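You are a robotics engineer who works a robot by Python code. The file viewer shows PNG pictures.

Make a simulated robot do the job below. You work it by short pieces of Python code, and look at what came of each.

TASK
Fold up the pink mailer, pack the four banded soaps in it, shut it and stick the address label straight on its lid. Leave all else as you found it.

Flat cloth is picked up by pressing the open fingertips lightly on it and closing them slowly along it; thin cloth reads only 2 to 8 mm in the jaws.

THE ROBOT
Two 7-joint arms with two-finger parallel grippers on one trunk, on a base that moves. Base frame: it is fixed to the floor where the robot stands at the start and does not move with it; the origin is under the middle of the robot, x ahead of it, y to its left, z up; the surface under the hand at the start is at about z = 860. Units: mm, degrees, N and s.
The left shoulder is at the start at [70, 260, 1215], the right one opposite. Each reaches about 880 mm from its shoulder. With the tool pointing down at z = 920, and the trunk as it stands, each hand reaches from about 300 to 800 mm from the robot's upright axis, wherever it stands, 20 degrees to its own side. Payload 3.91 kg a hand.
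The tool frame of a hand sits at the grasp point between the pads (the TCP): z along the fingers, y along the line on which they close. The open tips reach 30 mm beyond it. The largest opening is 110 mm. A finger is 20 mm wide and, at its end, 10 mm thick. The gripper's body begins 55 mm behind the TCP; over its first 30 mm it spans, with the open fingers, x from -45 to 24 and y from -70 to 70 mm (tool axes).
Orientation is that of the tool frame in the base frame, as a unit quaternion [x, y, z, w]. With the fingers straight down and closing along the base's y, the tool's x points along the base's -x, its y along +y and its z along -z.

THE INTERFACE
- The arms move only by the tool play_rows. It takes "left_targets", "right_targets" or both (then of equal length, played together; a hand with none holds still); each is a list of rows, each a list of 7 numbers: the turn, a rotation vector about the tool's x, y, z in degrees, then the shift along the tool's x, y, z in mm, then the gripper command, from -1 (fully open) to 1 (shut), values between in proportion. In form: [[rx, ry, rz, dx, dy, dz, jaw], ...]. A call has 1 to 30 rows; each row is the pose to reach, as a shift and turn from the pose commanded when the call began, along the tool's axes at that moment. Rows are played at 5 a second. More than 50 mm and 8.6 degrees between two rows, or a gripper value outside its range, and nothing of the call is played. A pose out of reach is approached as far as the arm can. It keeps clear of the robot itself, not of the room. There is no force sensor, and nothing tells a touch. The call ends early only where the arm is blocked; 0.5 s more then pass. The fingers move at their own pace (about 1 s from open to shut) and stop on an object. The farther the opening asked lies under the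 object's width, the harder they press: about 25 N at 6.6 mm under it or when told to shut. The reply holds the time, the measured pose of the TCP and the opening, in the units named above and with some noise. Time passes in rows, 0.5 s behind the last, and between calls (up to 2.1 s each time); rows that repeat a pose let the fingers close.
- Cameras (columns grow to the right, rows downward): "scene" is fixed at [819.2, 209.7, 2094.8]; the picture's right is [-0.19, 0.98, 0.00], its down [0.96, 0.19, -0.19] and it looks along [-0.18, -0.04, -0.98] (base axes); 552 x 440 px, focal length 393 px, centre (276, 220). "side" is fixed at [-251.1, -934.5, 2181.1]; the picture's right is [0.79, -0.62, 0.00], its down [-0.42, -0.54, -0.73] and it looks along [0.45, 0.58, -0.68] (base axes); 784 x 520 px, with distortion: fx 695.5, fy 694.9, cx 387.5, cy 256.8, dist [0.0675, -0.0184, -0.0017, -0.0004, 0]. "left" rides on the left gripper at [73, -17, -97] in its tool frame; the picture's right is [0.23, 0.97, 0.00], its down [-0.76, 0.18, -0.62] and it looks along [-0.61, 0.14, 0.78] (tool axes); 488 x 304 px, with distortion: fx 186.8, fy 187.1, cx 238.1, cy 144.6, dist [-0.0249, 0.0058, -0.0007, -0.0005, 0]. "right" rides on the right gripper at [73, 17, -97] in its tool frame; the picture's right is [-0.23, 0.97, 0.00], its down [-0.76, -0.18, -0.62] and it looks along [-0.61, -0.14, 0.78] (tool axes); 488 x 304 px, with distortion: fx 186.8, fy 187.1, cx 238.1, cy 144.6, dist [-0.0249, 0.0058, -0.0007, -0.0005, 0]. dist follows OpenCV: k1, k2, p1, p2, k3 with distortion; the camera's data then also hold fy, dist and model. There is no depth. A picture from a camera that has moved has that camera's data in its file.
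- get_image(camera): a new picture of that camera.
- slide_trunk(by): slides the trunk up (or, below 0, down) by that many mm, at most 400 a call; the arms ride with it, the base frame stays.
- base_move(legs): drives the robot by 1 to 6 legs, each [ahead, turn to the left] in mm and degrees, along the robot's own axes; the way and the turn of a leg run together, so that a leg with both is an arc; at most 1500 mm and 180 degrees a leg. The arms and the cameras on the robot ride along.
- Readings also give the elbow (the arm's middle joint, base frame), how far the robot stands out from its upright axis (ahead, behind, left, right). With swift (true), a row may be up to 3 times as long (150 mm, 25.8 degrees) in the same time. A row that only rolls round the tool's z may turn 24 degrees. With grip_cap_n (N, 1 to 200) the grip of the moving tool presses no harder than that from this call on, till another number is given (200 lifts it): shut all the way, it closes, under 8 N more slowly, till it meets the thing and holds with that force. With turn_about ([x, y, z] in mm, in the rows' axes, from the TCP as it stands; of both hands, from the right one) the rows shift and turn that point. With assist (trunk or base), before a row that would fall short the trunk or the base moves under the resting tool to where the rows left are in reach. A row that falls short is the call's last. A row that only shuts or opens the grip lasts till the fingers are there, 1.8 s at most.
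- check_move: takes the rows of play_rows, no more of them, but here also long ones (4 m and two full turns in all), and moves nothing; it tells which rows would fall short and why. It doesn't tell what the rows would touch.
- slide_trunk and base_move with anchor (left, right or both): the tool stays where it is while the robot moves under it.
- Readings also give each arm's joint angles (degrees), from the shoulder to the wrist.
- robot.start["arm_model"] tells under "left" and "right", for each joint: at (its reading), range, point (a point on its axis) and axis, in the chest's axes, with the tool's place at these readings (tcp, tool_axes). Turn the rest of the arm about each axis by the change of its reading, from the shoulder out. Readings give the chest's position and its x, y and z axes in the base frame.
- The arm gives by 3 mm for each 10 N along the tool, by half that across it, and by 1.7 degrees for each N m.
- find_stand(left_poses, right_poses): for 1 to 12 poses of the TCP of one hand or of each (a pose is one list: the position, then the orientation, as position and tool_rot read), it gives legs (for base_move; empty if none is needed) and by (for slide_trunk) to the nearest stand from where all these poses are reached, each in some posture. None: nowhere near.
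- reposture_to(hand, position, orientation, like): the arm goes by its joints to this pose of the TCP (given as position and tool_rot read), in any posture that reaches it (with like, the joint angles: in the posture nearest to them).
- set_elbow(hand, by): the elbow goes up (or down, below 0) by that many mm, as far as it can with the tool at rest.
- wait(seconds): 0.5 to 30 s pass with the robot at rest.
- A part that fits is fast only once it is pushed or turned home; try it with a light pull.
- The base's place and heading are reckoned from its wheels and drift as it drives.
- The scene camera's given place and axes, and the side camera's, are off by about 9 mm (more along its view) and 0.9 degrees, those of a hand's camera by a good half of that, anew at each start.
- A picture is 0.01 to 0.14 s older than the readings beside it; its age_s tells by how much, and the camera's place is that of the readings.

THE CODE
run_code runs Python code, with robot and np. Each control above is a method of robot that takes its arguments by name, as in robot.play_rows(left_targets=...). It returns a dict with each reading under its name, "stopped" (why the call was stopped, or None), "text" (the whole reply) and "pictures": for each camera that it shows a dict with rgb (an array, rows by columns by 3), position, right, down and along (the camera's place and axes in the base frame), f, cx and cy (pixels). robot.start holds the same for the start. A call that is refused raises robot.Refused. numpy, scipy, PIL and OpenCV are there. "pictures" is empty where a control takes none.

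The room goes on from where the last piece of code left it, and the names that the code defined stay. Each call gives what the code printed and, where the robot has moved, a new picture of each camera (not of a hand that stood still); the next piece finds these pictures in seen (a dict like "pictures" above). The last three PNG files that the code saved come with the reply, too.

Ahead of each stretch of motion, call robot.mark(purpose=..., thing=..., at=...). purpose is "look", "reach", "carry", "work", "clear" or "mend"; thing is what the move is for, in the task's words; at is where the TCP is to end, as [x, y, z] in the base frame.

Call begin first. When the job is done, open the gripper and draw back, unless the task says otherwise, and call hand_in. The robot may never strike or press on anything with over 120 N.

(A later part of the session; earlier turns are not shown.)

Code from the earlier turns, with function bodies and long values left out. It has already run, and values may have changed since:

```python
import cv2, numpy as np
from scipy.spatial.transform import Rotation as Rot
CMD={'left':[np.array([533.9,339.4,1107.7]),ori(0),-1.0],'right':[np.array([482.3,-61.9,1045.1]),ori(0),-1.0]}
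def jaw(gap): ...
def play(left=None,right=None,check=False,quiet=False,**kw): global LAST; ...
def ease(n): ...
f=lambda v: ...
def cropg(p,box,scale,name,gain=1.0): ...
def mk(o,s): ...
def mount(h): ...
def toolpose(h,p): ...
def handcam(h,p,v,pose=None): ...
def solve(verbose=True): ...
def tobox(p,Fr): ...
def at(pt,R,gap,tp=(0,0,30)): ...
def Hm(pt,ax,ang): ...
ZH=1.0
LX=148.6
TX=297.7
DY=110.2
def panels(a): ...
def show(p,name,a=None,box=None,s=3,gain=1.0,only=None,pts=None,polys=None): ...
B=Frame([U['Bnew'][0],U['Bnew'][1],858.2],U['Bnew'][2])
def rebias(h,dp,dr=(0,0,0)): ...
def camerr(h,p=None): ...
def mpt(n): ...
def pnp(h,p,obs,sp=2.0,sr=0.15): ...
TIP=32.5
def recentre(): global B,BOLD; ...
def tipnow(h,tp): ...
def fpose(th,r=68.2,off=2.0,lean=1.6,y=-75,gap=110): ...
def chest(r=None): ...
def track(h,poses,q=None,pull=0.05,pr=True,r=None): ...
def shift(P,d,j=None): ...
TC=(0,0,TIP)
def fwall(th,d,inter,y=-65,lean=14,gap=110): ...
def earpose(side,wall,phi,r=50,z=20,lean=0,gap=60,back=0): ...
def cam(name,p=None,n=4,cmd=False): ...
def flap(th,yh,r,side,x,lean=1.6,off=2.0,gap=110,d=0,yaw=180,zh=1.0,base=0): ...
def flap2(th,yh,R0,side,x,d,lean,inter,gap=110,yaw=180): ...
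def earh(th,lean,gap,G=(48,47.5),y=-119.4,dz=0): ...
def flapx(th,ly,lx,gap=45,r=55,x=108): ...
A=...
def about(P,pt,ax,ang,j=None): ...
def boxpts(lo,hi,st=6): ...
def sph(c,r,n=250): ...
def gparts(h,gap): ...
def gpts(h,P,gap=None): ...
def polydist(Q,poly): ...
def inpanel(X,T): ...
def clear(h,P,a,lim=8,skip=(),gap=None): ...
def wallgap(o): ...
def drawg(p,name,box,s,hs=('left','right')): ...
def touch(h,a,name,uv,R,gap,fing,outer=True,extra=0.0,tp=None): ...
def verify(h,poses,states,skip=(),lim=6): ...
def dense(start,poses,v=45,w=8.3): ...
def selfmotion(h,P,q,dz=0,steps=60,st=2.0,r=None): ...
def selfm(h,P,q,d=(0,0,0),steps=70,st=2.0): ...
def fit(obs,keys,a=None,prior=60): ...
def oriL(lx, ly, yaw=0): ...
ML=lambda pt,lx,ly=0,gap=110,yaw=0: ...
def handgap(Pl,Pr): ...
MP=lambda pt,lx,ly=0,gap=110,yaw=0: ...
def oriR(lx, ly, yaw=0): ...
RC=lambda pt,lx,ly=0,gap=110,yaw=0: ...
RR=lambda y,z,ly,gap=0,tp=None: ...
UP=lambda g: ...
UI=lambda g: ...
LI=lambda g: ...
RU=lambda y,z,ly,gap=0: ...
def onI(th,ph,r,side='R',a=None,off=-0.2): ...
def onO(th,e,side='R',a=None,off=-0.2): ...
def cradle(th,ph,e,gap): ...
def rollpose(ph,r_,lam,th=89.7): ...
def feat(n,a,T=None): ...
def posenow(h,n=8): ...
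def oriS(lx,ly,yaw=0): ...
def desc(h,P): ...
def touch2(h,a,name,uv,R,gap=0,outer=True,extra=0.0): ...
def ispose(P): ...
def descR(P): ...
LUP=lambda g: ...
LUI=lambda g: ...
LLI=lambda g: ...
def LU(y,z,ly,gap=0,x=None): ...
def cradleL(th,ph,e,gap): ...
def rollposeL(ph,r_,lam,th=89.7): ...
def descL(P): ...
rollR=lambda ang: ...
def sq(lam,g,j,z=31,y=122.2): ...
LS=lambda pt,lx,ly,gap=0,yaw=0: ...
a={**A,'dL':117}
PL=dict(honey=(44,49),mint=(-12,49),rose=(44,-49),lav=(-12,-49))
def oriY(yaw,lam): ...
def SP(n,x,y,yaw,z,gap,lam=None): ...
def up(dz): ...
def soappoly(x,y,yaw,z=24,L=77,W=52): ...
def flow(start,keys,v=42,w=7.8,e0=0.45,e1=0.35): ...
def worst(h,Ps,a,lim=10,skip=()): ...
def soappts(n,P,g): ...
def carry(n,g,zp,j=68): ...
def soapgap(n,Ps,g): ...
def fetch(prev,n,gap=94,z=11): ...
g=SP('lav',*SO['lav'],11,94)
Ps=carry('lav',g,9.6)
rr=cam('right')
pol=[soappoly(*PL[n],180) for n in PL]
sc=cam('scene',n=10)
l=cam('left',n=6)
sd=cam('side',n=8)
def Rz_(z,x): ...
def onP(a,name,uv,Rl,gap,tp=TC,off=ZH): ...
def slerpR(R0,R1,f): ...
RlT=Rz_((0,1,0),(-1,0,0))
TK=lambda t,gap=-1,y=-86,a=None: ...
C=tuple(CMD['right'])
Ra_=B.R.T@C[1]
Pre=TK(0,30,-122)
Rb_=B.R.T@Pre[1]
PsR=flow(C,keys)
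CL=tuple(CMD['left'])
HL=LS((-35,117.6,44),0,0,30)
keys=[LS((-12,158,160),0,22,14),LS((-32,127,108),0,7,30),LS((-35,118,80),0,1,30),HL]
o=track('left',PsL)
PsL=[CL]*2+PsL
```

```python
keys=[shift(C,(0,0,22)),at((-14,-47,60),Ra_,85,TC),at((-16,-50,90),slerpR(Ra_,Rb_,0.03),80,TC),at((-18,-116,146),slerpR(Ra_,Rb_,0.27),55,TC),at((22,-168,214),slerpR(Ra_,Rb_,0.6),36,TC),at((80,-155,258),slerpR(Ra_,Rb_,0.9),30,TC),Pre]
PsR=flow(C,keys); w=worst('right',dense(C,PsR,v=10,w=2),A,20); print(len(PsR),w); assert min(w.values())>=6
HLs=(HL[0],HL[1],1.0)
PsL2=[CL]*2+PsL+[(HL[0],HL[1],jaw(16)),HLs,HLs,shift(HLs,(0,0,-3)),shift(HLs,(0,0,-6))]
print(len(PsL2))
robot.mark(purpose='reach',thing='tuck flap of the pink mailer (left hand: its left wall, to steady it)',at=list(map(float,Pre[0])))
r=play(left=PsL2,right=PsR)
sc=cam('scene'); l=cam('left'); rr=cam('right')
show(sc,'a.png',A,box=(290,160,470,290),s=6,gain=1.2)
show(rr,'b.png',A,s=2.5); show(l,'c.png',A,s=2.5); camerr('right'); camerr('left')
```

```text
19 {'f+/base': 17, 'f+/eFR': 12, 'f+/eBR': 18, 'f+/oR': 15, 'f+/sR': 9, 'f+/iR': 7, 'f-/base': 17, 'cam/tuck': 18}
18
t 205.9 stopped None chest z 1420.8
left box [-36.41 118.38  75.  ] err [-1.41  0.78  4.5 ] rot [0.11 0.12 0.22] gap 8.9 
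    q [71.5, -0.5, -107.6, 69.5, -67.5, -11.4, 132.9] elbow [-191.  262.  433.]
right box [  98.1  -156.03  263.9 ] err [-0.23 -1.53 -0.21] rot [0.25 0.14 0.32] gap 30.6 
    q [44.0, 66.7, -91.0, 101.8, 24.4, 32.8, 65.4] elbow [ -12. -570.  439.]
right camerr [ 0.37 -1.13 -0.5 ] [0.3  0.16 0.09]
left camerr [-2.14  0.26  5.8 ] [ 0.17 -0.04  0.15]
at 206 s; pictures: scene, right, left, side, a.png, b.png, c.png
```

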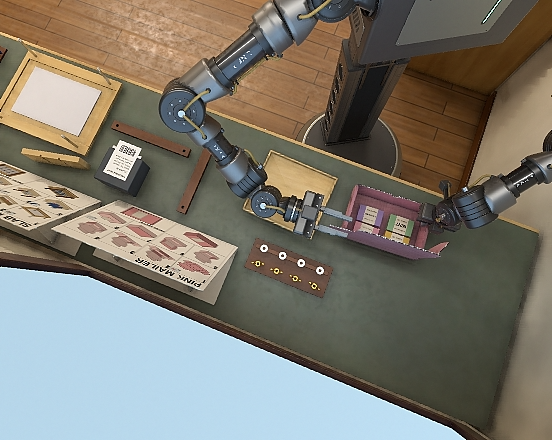

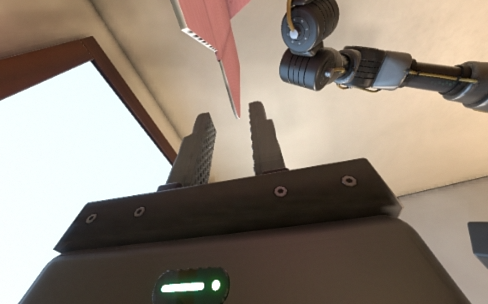

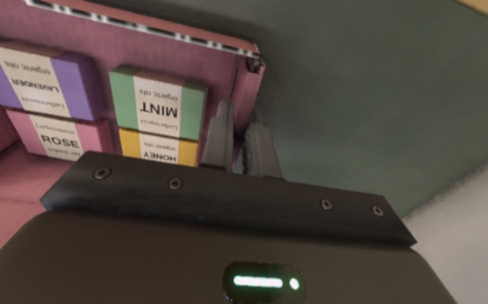

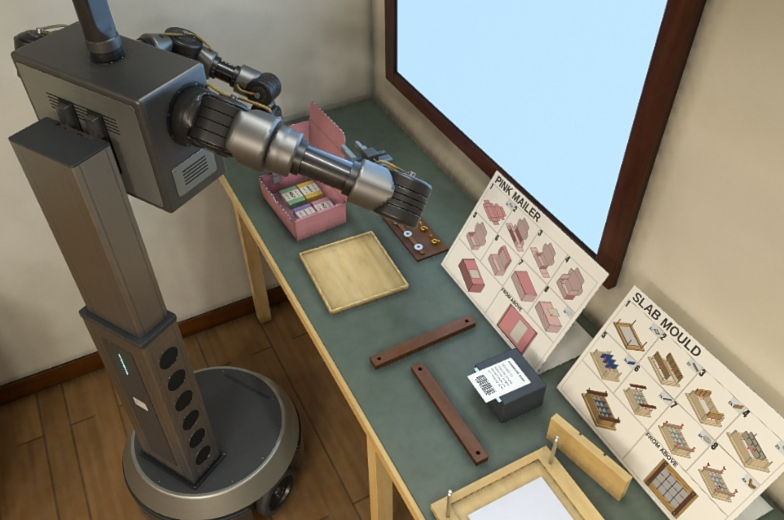

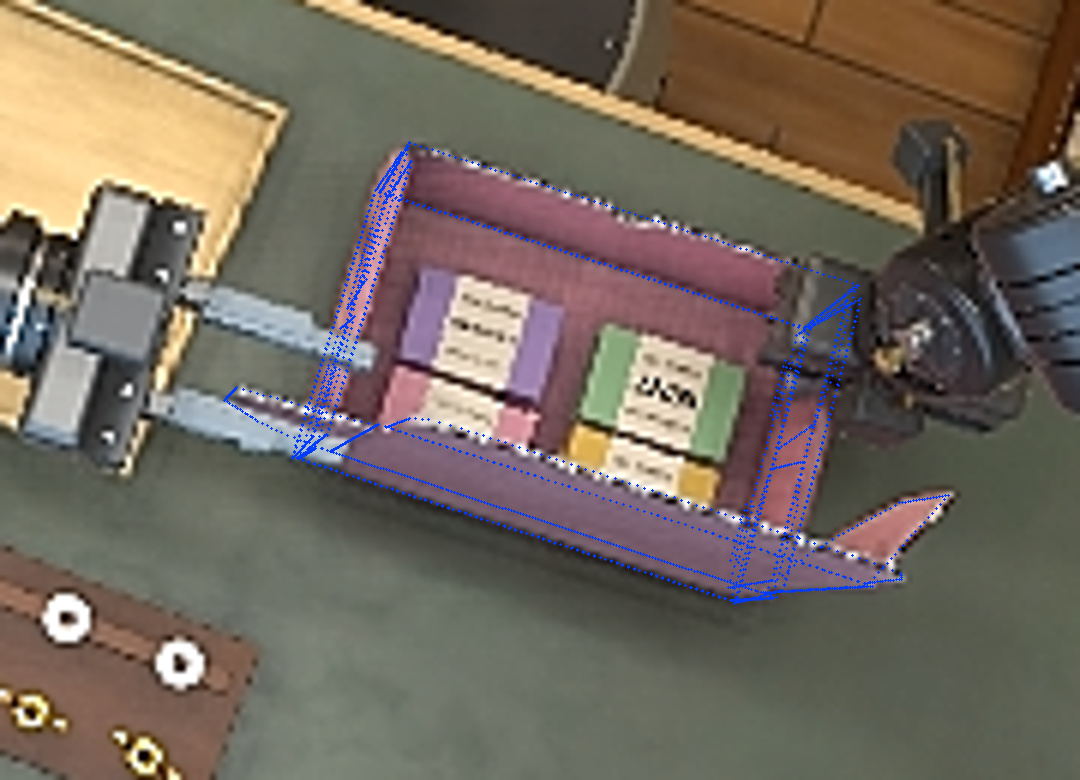

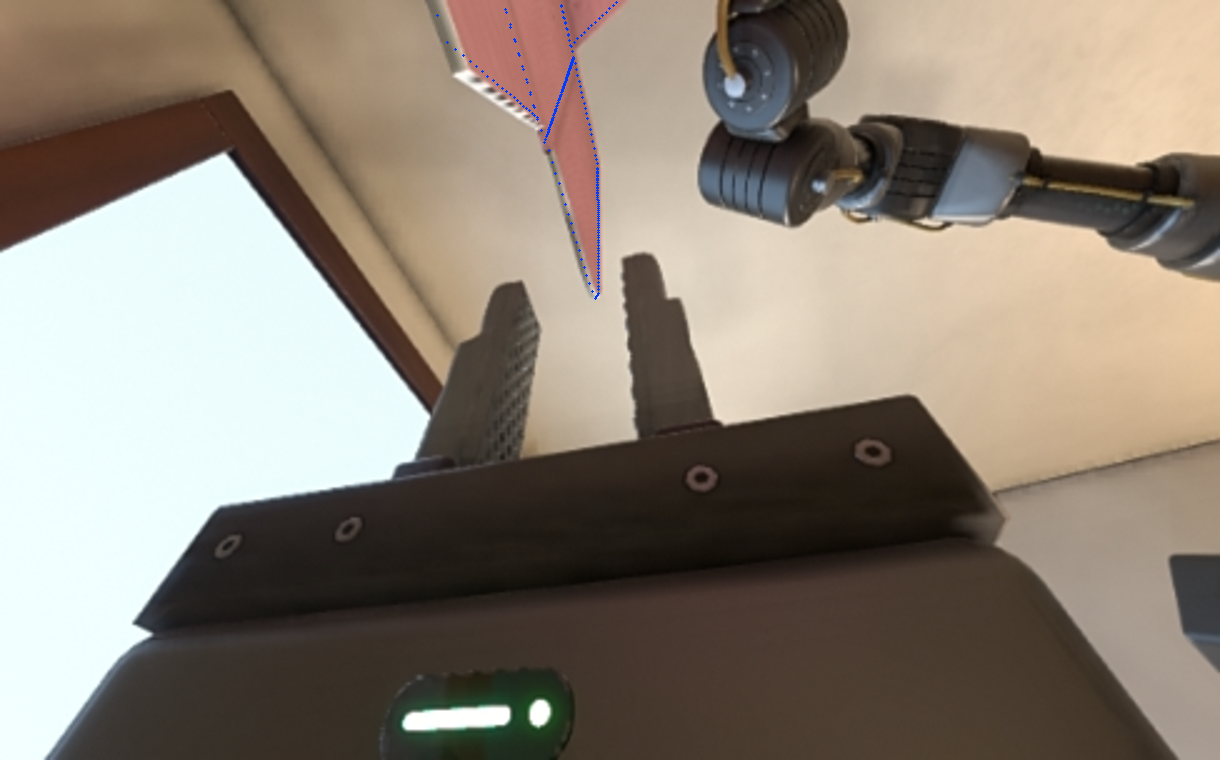

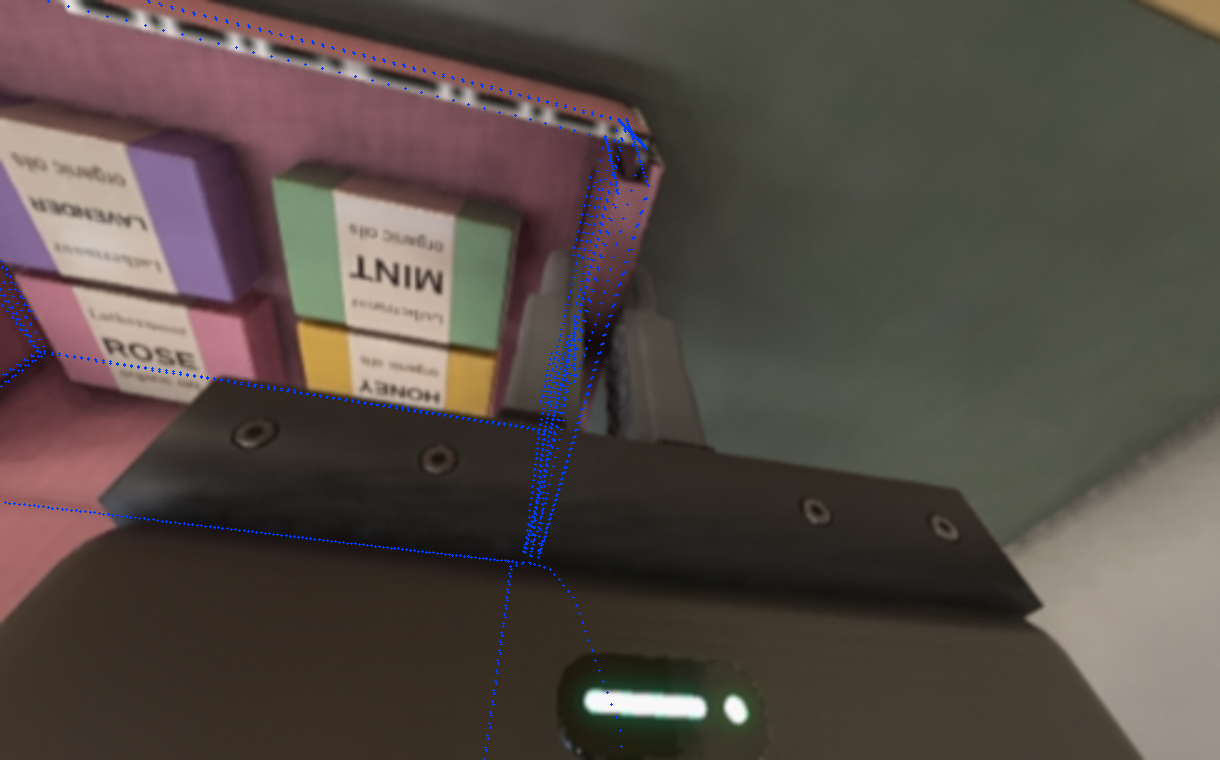

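```python
robot.mark(purpose='work',thing='tuck flap of the pink mailer (crease it)',at=list(map(float,TK(122)[0])))
Ps=[TK(0,26,-106),TK(0,20,-91),TK(0,14,-85.5),TK(0,-1,-85.5)]+[TK(t,-1,-85.5) for t in (6,17,31,46,61,76,91,105,116,122)]
r=play(right=Ps)
sc=cam('scene'); sd=cam('side'); rr=cam('right'); a={**A,'tuck':122}
show(sc,'a.png',a,box=(290,160,470,290),s=6,gain=1.2)
show(rr,'b.png',a,s=2.5); show(sd,'c.png',a,box=(250,90,400,250),s=5.5,gain=1.2,only=['lid','tuck','dL','dR','back','front']); camerr('right')
```

```text
Traceback (most recent call last):
  File "code161", line 3, in <module>
    r=play(right=Ps)
  File "code12", line 28, in play
    r=robot.play_rows(**{h+'_targets':mkrows(h,T[h][a:a+m]) for h in T},**kw); LAST=r
Refused: row 6 steps farther than a row can; nothing moved
at 206 s; pictures: scene, side
```

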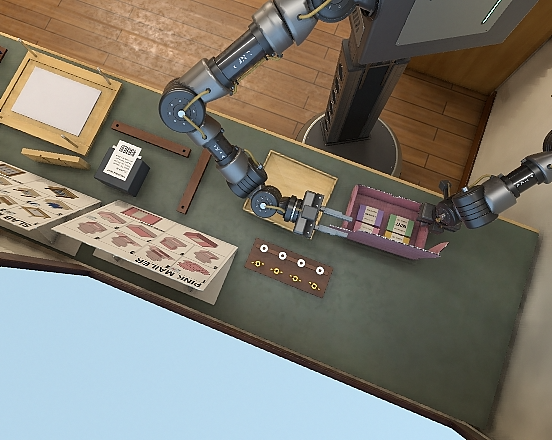

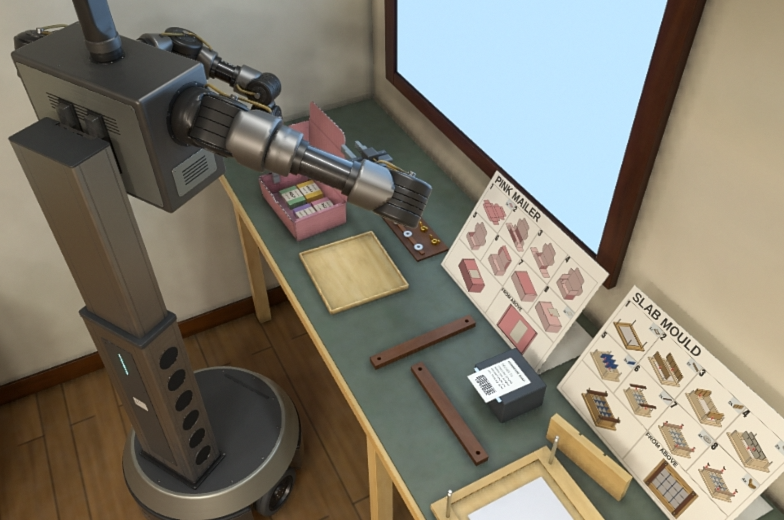

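```python
robot.mark(purpose='work',thing='tuck flap of the pink mailer (crease it)',at=list(map(float,TK(122)[0])))
Ps=[TK(0,26,-106),TK(0,20,-91),TK(0,14,-85.5),TK(0,-1,-85.5)]+[TK(t,-1,-85.5) for t in [4]+list(np.linspace(4,118,15)[1:])+[122]]
r=play(right=Ps)
sc=cam('scene'); sd=cam('side'); rr=cam('right'); a={**A,'tuck':122}
show(sc,'a.png',a,box=(290,160,470,290),s=6,gain=1.2)
show(rr,'b.png',a,s=2.5); show(sd,'c.png',a,box=(250,90,400,250),s=5.5,gain=1.2,only=['lid','tuck','dL','dR','back','front']); camerr('right')
```

```text
t 210.9 stopped None chest z 1422.6
left box [-36.4  118.28  74.9 ] err [-1.4   0.68  4.4 ] rot [ 0.24 -0.1   0.11] gap 8.9 
    q [71.4, -0.5, -107.7, 69.3, -67.3, -11.4, 132.8] elbow [-191.  262.  433.]
right box [  56.13 -118.44  202.9 ] err [-0.47 -0.44  1.37] rot [ 0.5  -0.3   0.42] gap 2.2 
    q [45.7, 57.6, -105.6, 98.0, 36.1, 28.7, -60.3] elbow [   2. -528.  401.]
right camerr [-0.02 -0.58  0.69] [ 0.43 -0.31  0.45]
at 211 s; pictures: scene, right, side, a.png, b.png, c.png
```

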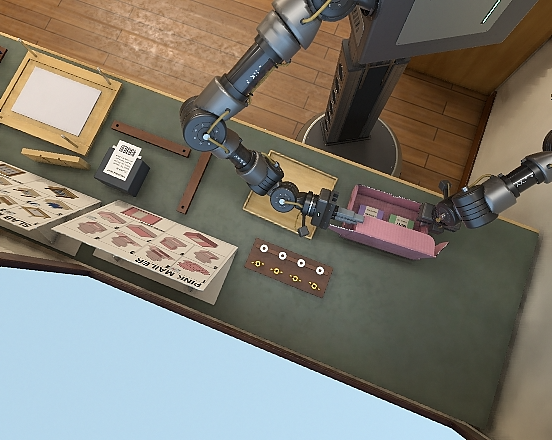

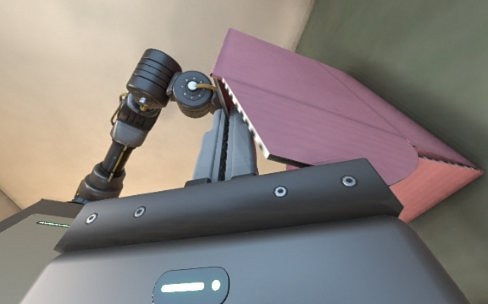

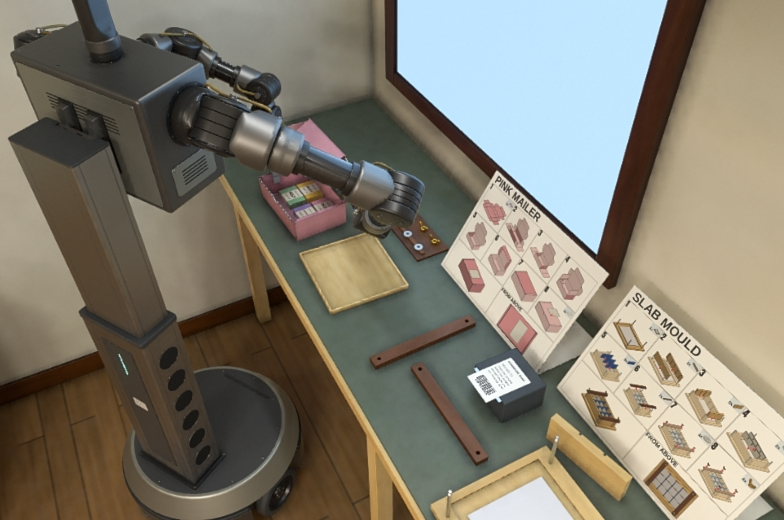

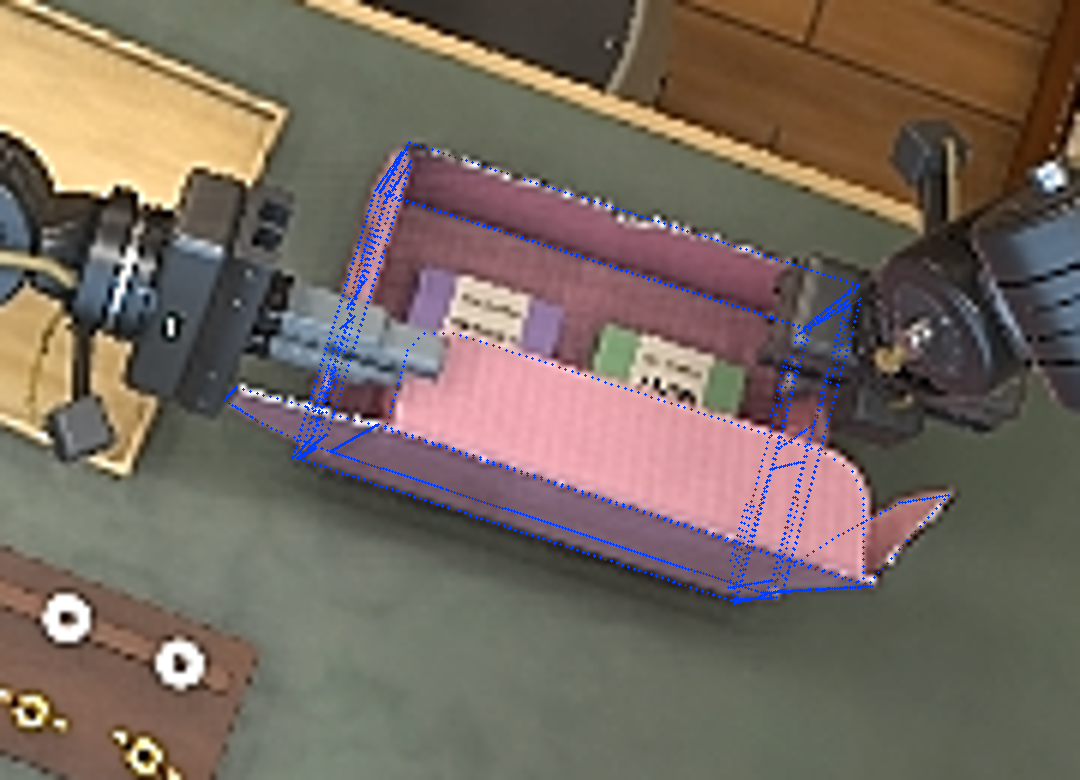

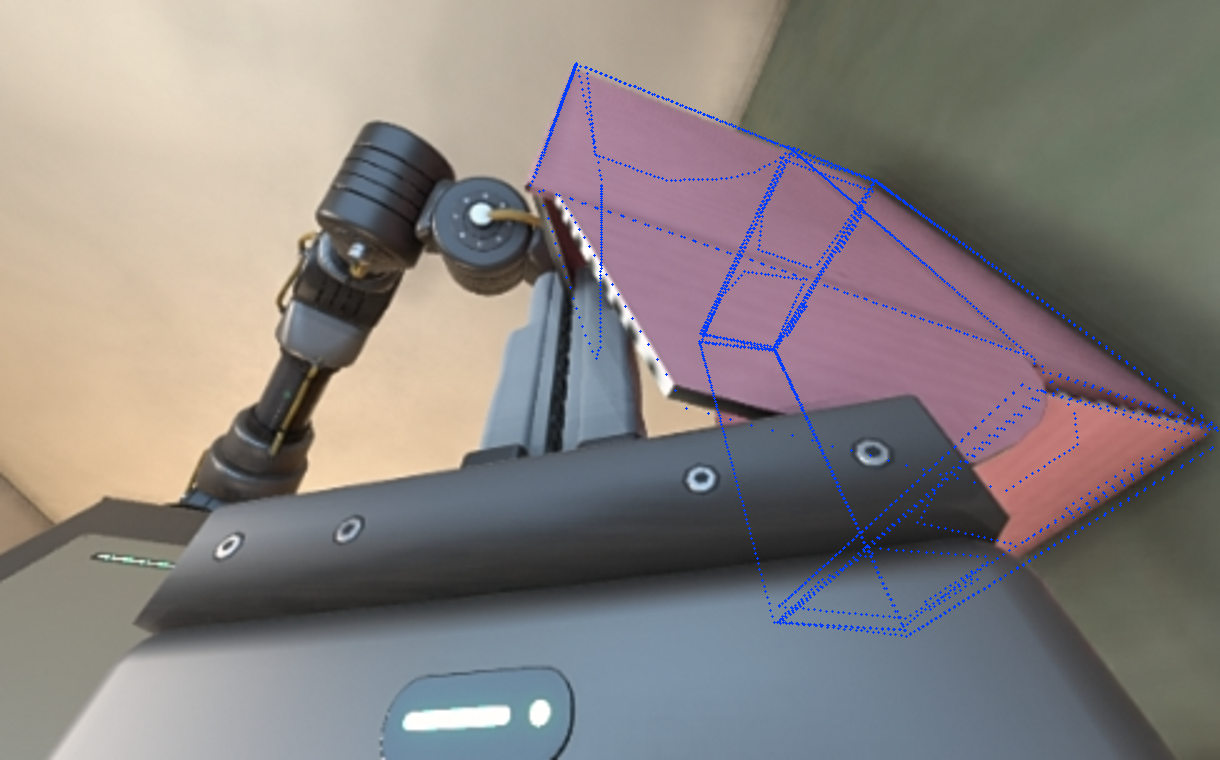

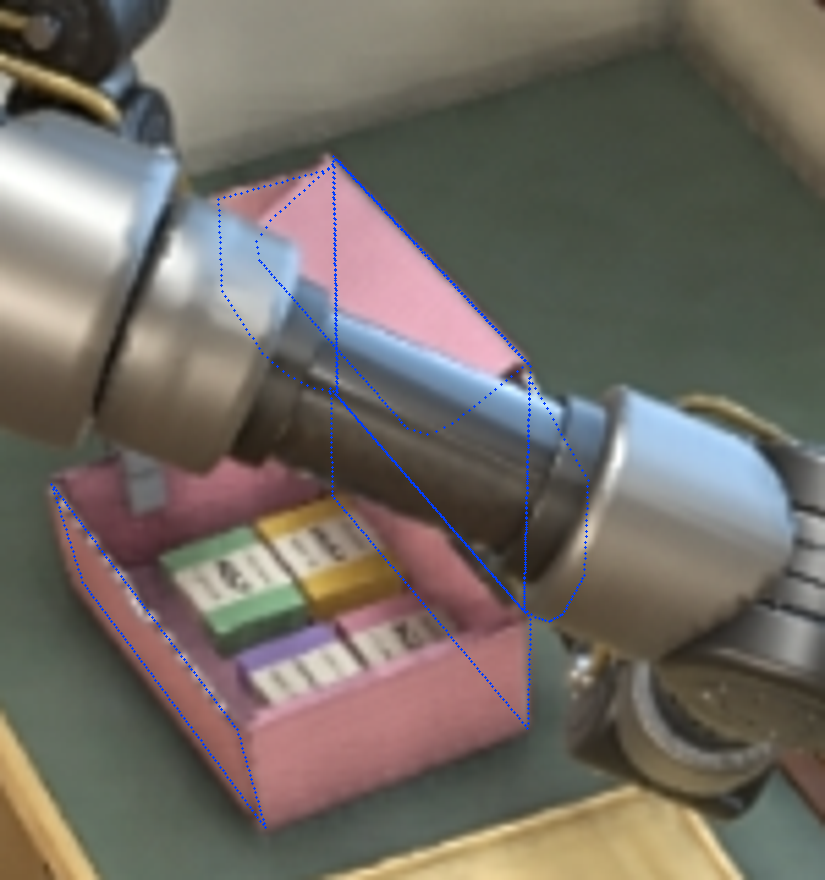

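```python
A.update(tuck=61)
RV=oriY(115,-55); GV=48
BU=lambda g:(-10,g/2+4.5,TIP)
def flapR(th,s,r_,a=None,gap=GV,R=RV):
    a={**(a or A),'dR':th}; return touch('right',a,'dR',(LX+s,-(DY+r_)),R,gap,'f+',tp=BU(gap)),a
FR=[]
for th,s,r_,ld in[(0,64,55,0),(14,63,54,3),(28,62,52,6),(43,62,50,6),(58,62,47,5),(72,62,44,3),(85,62,41,1),(96,62,39,0),(104,62,38,0)]:
    P,a=flapR(th,s,r_,{**A,'lid':ld}); FR.append(P); print(th,desc('right',P)[:30],clear('right',P,a,lim=14))
Back=[TK(t,-1,-85.5) for t in np.linspace(122,73,7)[1:]]+[TK(65,14,-87),TK(59,24,-99)]
R0=B.R.T@Back[-1][1]; print(desc('right',Back[-1]))
keys=[at((58,-124,246),slerpR(R0,RV,0.12),30,TC),at((100,-140,246),slerpR(R0,RV,0.45),40,TC),at((130,-150,200),slerpR(R0,RV,0.8),GV,TC),shift(FR[0],(9,0,14)),FR[0]]
Mv=flow(Back[-1],keys,e0=0.9,e1=0.6); print(len(Mv),worst('right',dense(Back[-1],Mv[:-1],v=10,w=2),A,14))
o=track('right',Back+Mv+FR); print(np.round(o[-1][2][5]))
c=play(right=Back+Mv+FR[1:],check=True)
```

```text
0 tipc [ 122.1 -158.4  127.8] z- ['f+/dR:0']
14 tipc [ 105.  -157.1  127.7] z- ['f+/dR:0']
28 tipc [  89.2 -151.5  126. ] z- ['f+/dR:0']
43 tipc [  78.  -142.4  125.7] z- ['f+/dR:0']
58 tipc [  72.  -130.4  126.3] z- ['f+/dR:0', 'f-/lid:9', 'f-/dR:9']
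72 tipc [  71.6 -119.4  127.7] z- ['f+/dR:0', 'f-/lid:5', 'f-/dR:8']
85 tipc [  74.4 -110.5  129. ] z- ['f+/dR:0', 'f-/lid:5', 'f-/dR:12']
96 tipc [  76.8 -103.6  129.5] z- ['f+/dR:0', 'f-/lid:6']
104 tipc [ 78.  -98.8 129.4] z-axi ['f+/dR:0', 'f-/lid:7']
tipc [ 59.9 -99.  246.3] z-axis [0. 1. 0.] y-axis [-0.58  0.   -0.81] gap 24
9 {'f+/tuck': 11, 'f-/tuck': 11, 'f+/dR': 2}
right maxerr 0.0 min margin [105.  76.  43.  35.  50.  74. 119.] end q [ 58.  53. -91.  87. -32.  29.  37.] elbow [  44. -484.  432.] max elbow y -484
[ 155. -264.  257.]
every row is in reach
at 211 s; pictures: scene, side
```

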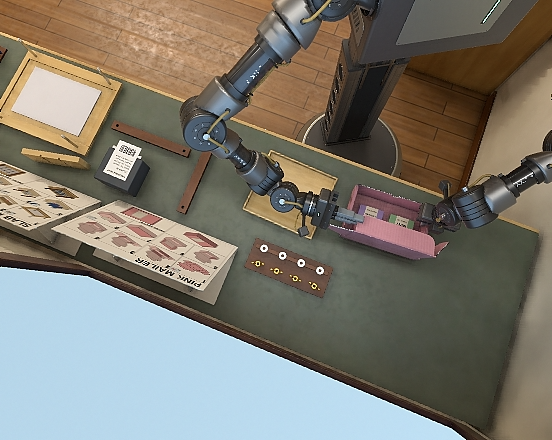

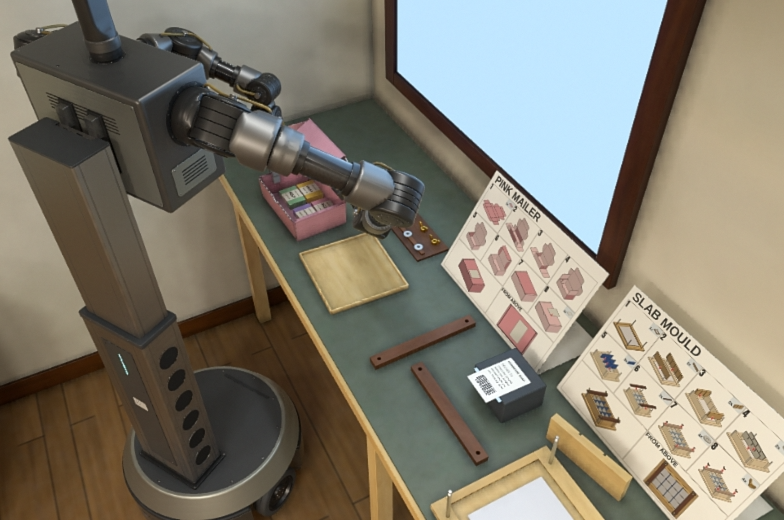

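```python
GV=54; FR=[]
for th,s,r_,ld in[(0,64,55,0),(14,63,54,3),(28,62,53,5),(43,62,51,5),(58,62,49,4),(72,62,46,3),(85,62,44,1),(96,62,42,0),(104,62,41,0)]:
    P,a=flapR(th,s,r_,{**A,'lid':ld},gap=GV); FR.append(P)
keys=[at((58,-124,247),slerpR(R0,RV,0.12),30,TC),at((104,-140,250),slerpR(R0,RV,0.45),42,TC),at((139,-150,205),slerpR(R0,RV,0.8),GV,TC),shift(FR[0],(11,0,16)),shift(FR[0],(3,0,1))]
Mv=flow(Back[-1],keys,e0=0.9,e1=0.6); w=worst('right',dense(Back[-1],Mv[:-1],v=10,w=2),A,14); print(len(Mv),w); assert min(w.values())>=5
robot.mark(purpose='clear',thing='tuck flap of the pink mailer',at=list(map(float,Back[-1][0])))
r=play(right=Back,quiet=True)
robot.mark(purpose='work',thing='right dust flap of the pink mailer (fold it in)',at=list(map(float,FR[-1][0])))
r=play(right=Mv+FR[1:])
sc=cam('scene'); sd=cam('side'); rr=cam('right'); a={**A,'dR':104}
show(sc,'a.png',a,box=(290,160,470,290),s=6,gain=1.2)
show(rr,'b.png',a,s=2.5); show(sd,'c.png',a,box=(250,90,400,250),s=5.5,gain=1.2,only=['lid','tuck','dL','dR','back','front']); camerr('right')
```

```text
9 {'f+/tuck': 11, 'f-/tuck': 12, 'f+/dR': 8}
t 216.9 stopped None chest z 1421.2
left box [-36.31 118.4   74.7 ] err [-1.31  0.8   4.2 ] rot [0.23 0.02 0.11] gap 8.9 
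    q [71.5, -0.5, -107.7, 69.4, -67.4, -11.4, 132.9] elbow [-191.  262.  433.]
right box [  87.6  -121.14  149.  ] err [-1.48 -0.16  0.75] rot [ 0.08 -0.01  0.59] gap 54.5 
    q [64.9, 52.8, -102.4, 88.4, -23.2, 30.7, 40.9] elbow [  56. -476.  451.]
right camerr [ 0.18 -0.75  0.78] [0.07 0.01 0.45]
at 217 s; pictures: scene, right, side, a.png, b.png, c.png
```

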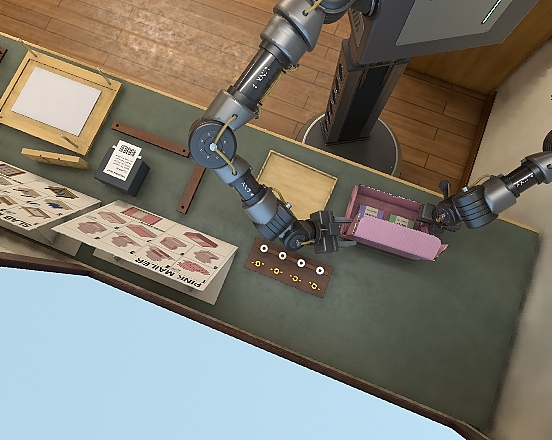

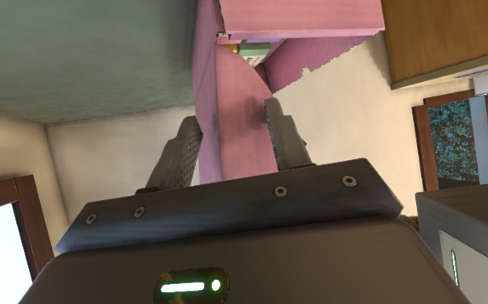

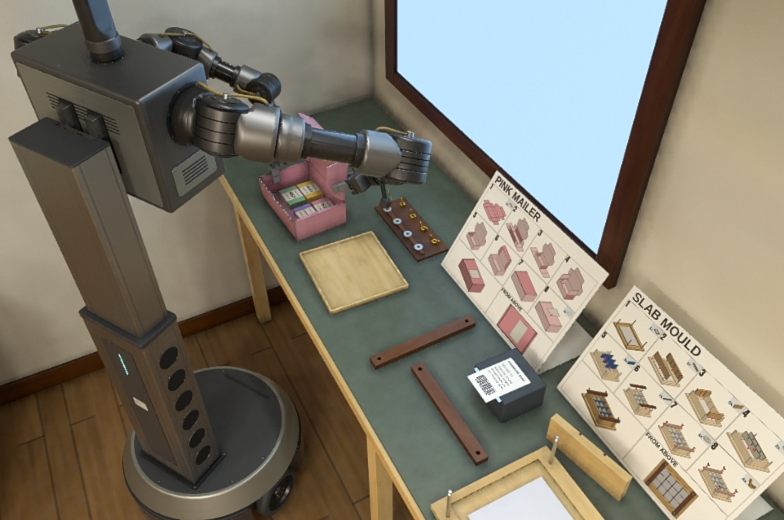

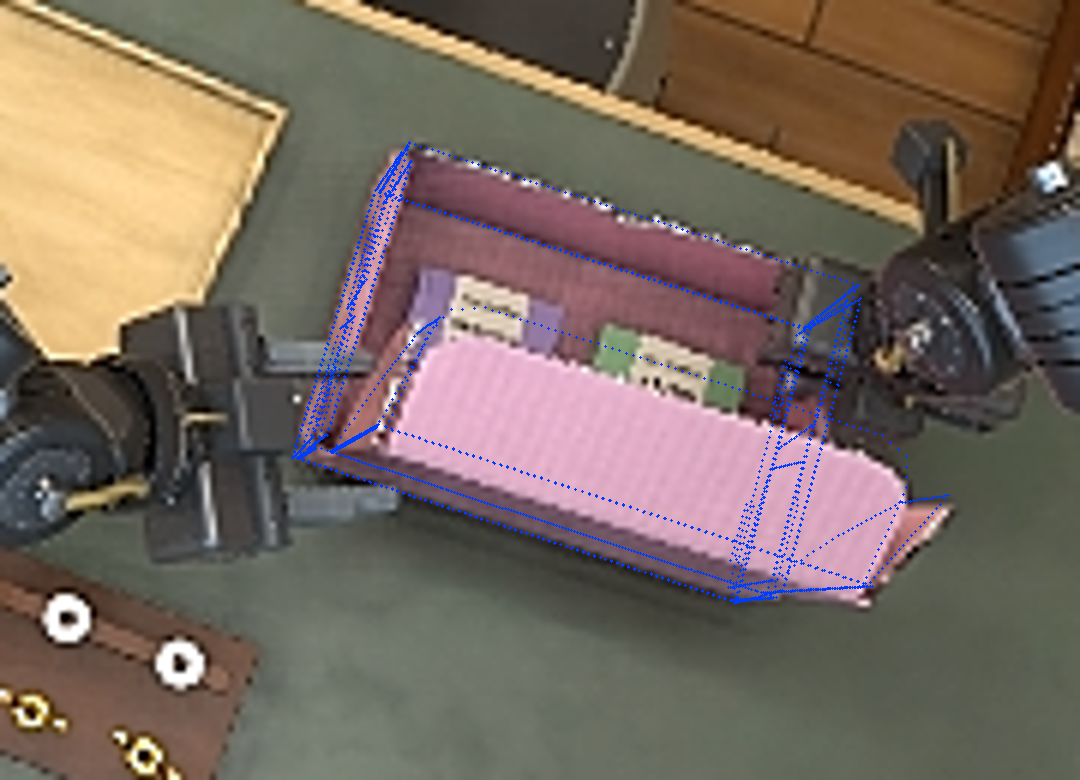

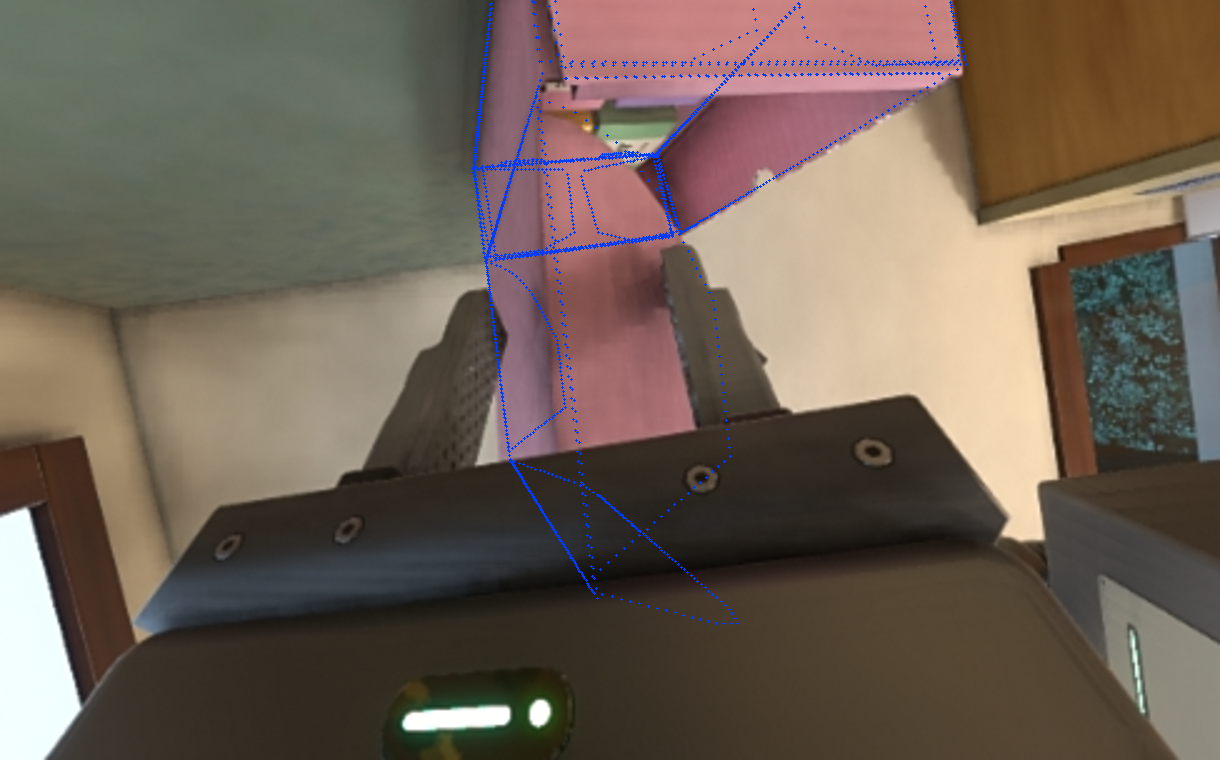

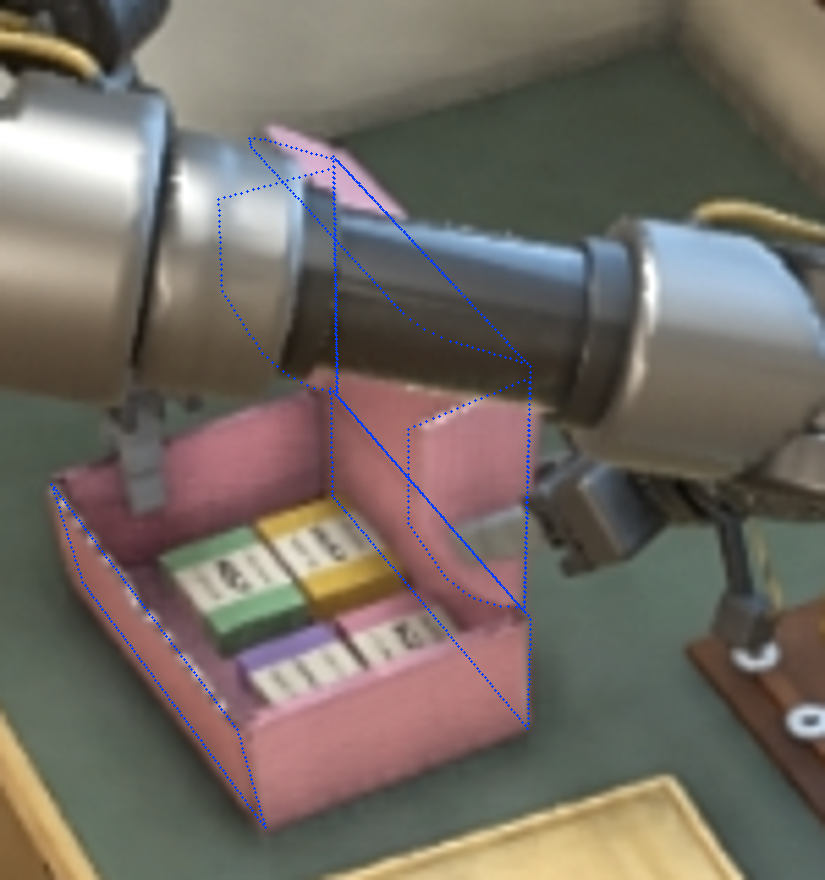

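```python
sc=cam('scene',n=10); sd=cam('side',n=8)
S6c=mk((290,160),6); S55=mk((250,90),5.5)
a=fit([(sc,{('lid',TX,DY):S6c(868,603),('dL',268.5,171.5):S6c(950,508),('lid',TX,-DY):S6c(378,443)}),(sd,{('tuck',363.5,90):S55(267,127),('dR',268.5,-171.5):S55(421,425)})],['lid','tuck','dL','dR'],{**A,'dR':102})
A.update(tuck=a['tuck'],dL=a['dL'])
RLs=oriS(0,47,0)
def vblock(lid,th=96,sA=92,gap=48,a=None,R=RV):
    a={**(a or A),'lid':lid,'dR':th}; T=panels(a)[0]
    P=touch('right',a,'lid',(LX+sA,-92),R,gap,'f-')
    for _ in range(3):
        Q=inpanel(gpts('right',P)['f+'],T['dR']); i=Q[:,2].argmax(); P=shift(P,(0,(-1.0-Q[i,2])/T['dR'][1,2],0))
    return P,a,(round(Q[i,0]-LX),round(-Q[i,1]-DY))
VB=[];LB=[]
for ld in(1,7,14,21,28,35,42):
    P,a,sr=vblock(ld); a['dL']=96; VB.append(P)
    Pl=touch2('left',a,'dL',(LX+88,DY+42),RLs); LB.append(Pl)
    print(ld,'beta',round(180-a['back']-ld),desc('right',P)[:30],sr,clear('right',P,a,lim=12),desc('left',Pl)[:28],clear('left',Pl,a,lim=12))
Roff=[flapR(th,s,r_,gap=GV)[0] for th,s,r_ in[(94,66,42),(82,76,43),(72,86,44)]]
Rin=[flapR(th,s,r_,gap=g_)[0] for th,s,r_,g_ in[(80,87,44,53),(89,88,43,51)]]
Lin=[touch2('left',{**A,'dL':th},'dL',(LX+88,DY+r_),RLs) for th,r_ in[(60,46),(70,45),(80,44),(89,43)]]
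HLn=HLs
Lrel=[shift(HLn,(0,0,-1)),shift(HLn,(0,0,0),jaw(20)),shift(HLn,(0,0,3),jaw(30))]
keys=[LS((-35,118,80),0,1,30),LS((-28,132,108),0,12,22),LS((0,160,138),0,32,6),shift(Lin[0],(-2,14,-2)),Lin[0]]
Lmv=flow(Lrel[-1],keys,e0=0.7,e1=0.7); print(len(Lmv),worst('left',dense(Lrel[-1],Lmv[:-1],v=10,w=2),A,14))
o=track('left',Lrel+Lmv+Lin+LB); print(wallgap(o)); o=track('right',Roff+Rin+VB)
```

```text
{'lid': -2.8, 'tuck': 57.1, 'dL': 58.9, 'dR': 100.6} res [-0.1 -0.2 -0.3  0.3 -0.9 -0.5  0.2  0.1 -0.   0. ]
1 beta 94 tipc [  71.7 -102.9  163.9] z- (97, 41) ['f+/dR:0', 'f-/lid:0', 'f-/dR:10'] tipc [ 45.6 114.9 163.2] z-a ['f+/dL:6', 'f-/dL:0']
7 beta 88 tipc [  61.2 -102.9  164.9] z- (102, 41) ['f+/dR:0', 'f-/lid:0', 'f-/dR:11'] tipc [ 36.4 114.9 158.9] z-a ['f+/dL:6', 'f-/dL:0']
14 beta 81 tipc [  48.9 -103.   164.6] z- (108, 41) ['f+/dR:0', 'f-/lid:0', 'f-/dR:9'] tipc [ 26.2 115.  152.6] z-a ['f+/dL:6', 'f-/dL:0']
21 beta 74 tipc [  36.6 -103.1  162.6] z- (114, 40) ['f+/dR:0', 'f-/lid:0', 'f-/dR:8'] tipc [ 16.9 115.1 145.1] z-a ['f+/dL:6', 'f-/dL:0']
28 beta 67 tipc [  26.6 -103.5  159.8] z- (119, 36) ['f+/dR:0', 'f-/lid:0', 'f-/dR:8'] tipc [  8.5 115.1 136.6] z-a ['f+/dL:6', 'f-/dL:0']
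35 beta 60 tipc [  16.9 -104.   155.9] z- (124, 31) ['f+/dR:0', 'f-/lid:0', 'f-/dR:8'] tipc [  1.3 115.1 127.1] z-a ['f+/dL:7', 'f-/dL:0']
42 beta 53 tipc [   7.6 -104.5  150.9] z- (129, 26) ['f+/dR:0', 'f-/lid:0', 'f-/dR:8'] tipc [ -4.7 115.1 116.8] z-a ['f+/dL:7', 'f-/dL:0']
9 {'f+/eFL': 13, 'f+/oL': 10, 'f+/sL': 12, 'f-/sL': 11, 'f-/iL': 9, 'f-/dL': 8}
left maxerr 0.0 min margin [93. 21. 29. 23. 13. 51. 37.] end q [ 69.  11. -94.  53. -59.  34. 105.] elbow [-233.  330.  425.] max elbow y 351
[77, 124, 112]
right maxerr 0.0 min margin [104.  77.  45.  38.  56.  84. 129.] end q [ 59.  59. -95. 106. -25.  18.  42.] elbow [  32. -519.  447.] max elbow y -485
at 217 s; pictures: none, as the robot has not moved
```

```python
VB=[];LB=[]
for ld in(1,7,14,21,28,35,42):
    P,a,sr=vblock(ld,sA=84); a['dL']=96; VB.append(P); LB.append(touch2('left',a,'dL',(LX+86,DY+42),RLs))
Roff=[flapR(th,s,r_,gap=GV)[0] for th,s,r_ in[(94,65,42),(82,72,43),(72,79,44)]]
Rin=[flapR(th,s,r_,gap=g_)[0] for th,s,r_,g_ in[(72,79,44,54),(74,79,44,54),(81,80,44,53),(89,81,43,51)]]
Lp=[tuple(CMD['left'])]*1+Lrel+Lmv+Lin[1:]+LB[:1]
Rp=Roff+[Roff[-1]]*(len(Lp)-len(Roff)-5)+Rin+VB[:1]
print(len(Lp),len(Rp),[desc('right',P)[:30] for P in Rp[-3:]])
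robot.mark(purpose='work',thing='both dust flaps of the pink mailer (press them in)',at=list(map(float,LB[0][0])))
r=play(left=Lp,right=Rp)
sc=cam('scene'); l=cam('left'); rr=cam('right'); a={**A,'dR':96,'dL':96,'lid':1}
show(sc,'a.png',a,box=(290,160,470,290),s=6,gain=1.2)
show(rr,'b.png',a,s=2.5,only=['lid','tuck','dL','dR','back','front','sR','sL']); show(l,'c.png',a,s=2.5,gain=1.2,only=['lid','tuck','dL','dR','back','front','sR','sL']); camerr('right'); camerr('left')
```

```text
17 17 ['tipc [  76.9 -112.4  147.7] z-', 'tipc [  76.1 -107.3  148.7] z-', 'tipc [  71.2 -102.9  155.9] z-']
t 220.8 stopped None chest z 1422.7
left box [ 44.66 139.43 182.5 ] err [-0.84  0.8  -0.9 ] rot [-0.19  0.29  0.26] gap 0.0 
    q [75.7, 3.1, -102.4, 39.8, -59.2, 46.8, 106.0] elbow [-190.  290.  467.]
right box [  82.95 -127.64  174.  ] err [ 0.52 -0.6  -0.54] rot [ 0.12 -0.15  0.51] gap 47.7 
    q [66.7, 55.8, -101.1, 93.6, -25.2, 28.7, 42.3] elbow [  50. -492.  467.]
right camerr [ 2.21 -0.06  0.49] [ 0.08 -0.17  0.4 ]
left camerr [-1.42  0.57  0.14] [-0.18  0.24  0.35]
at 221 s; pictures: scene, right, left, side, a.png, b.png, c.png
```

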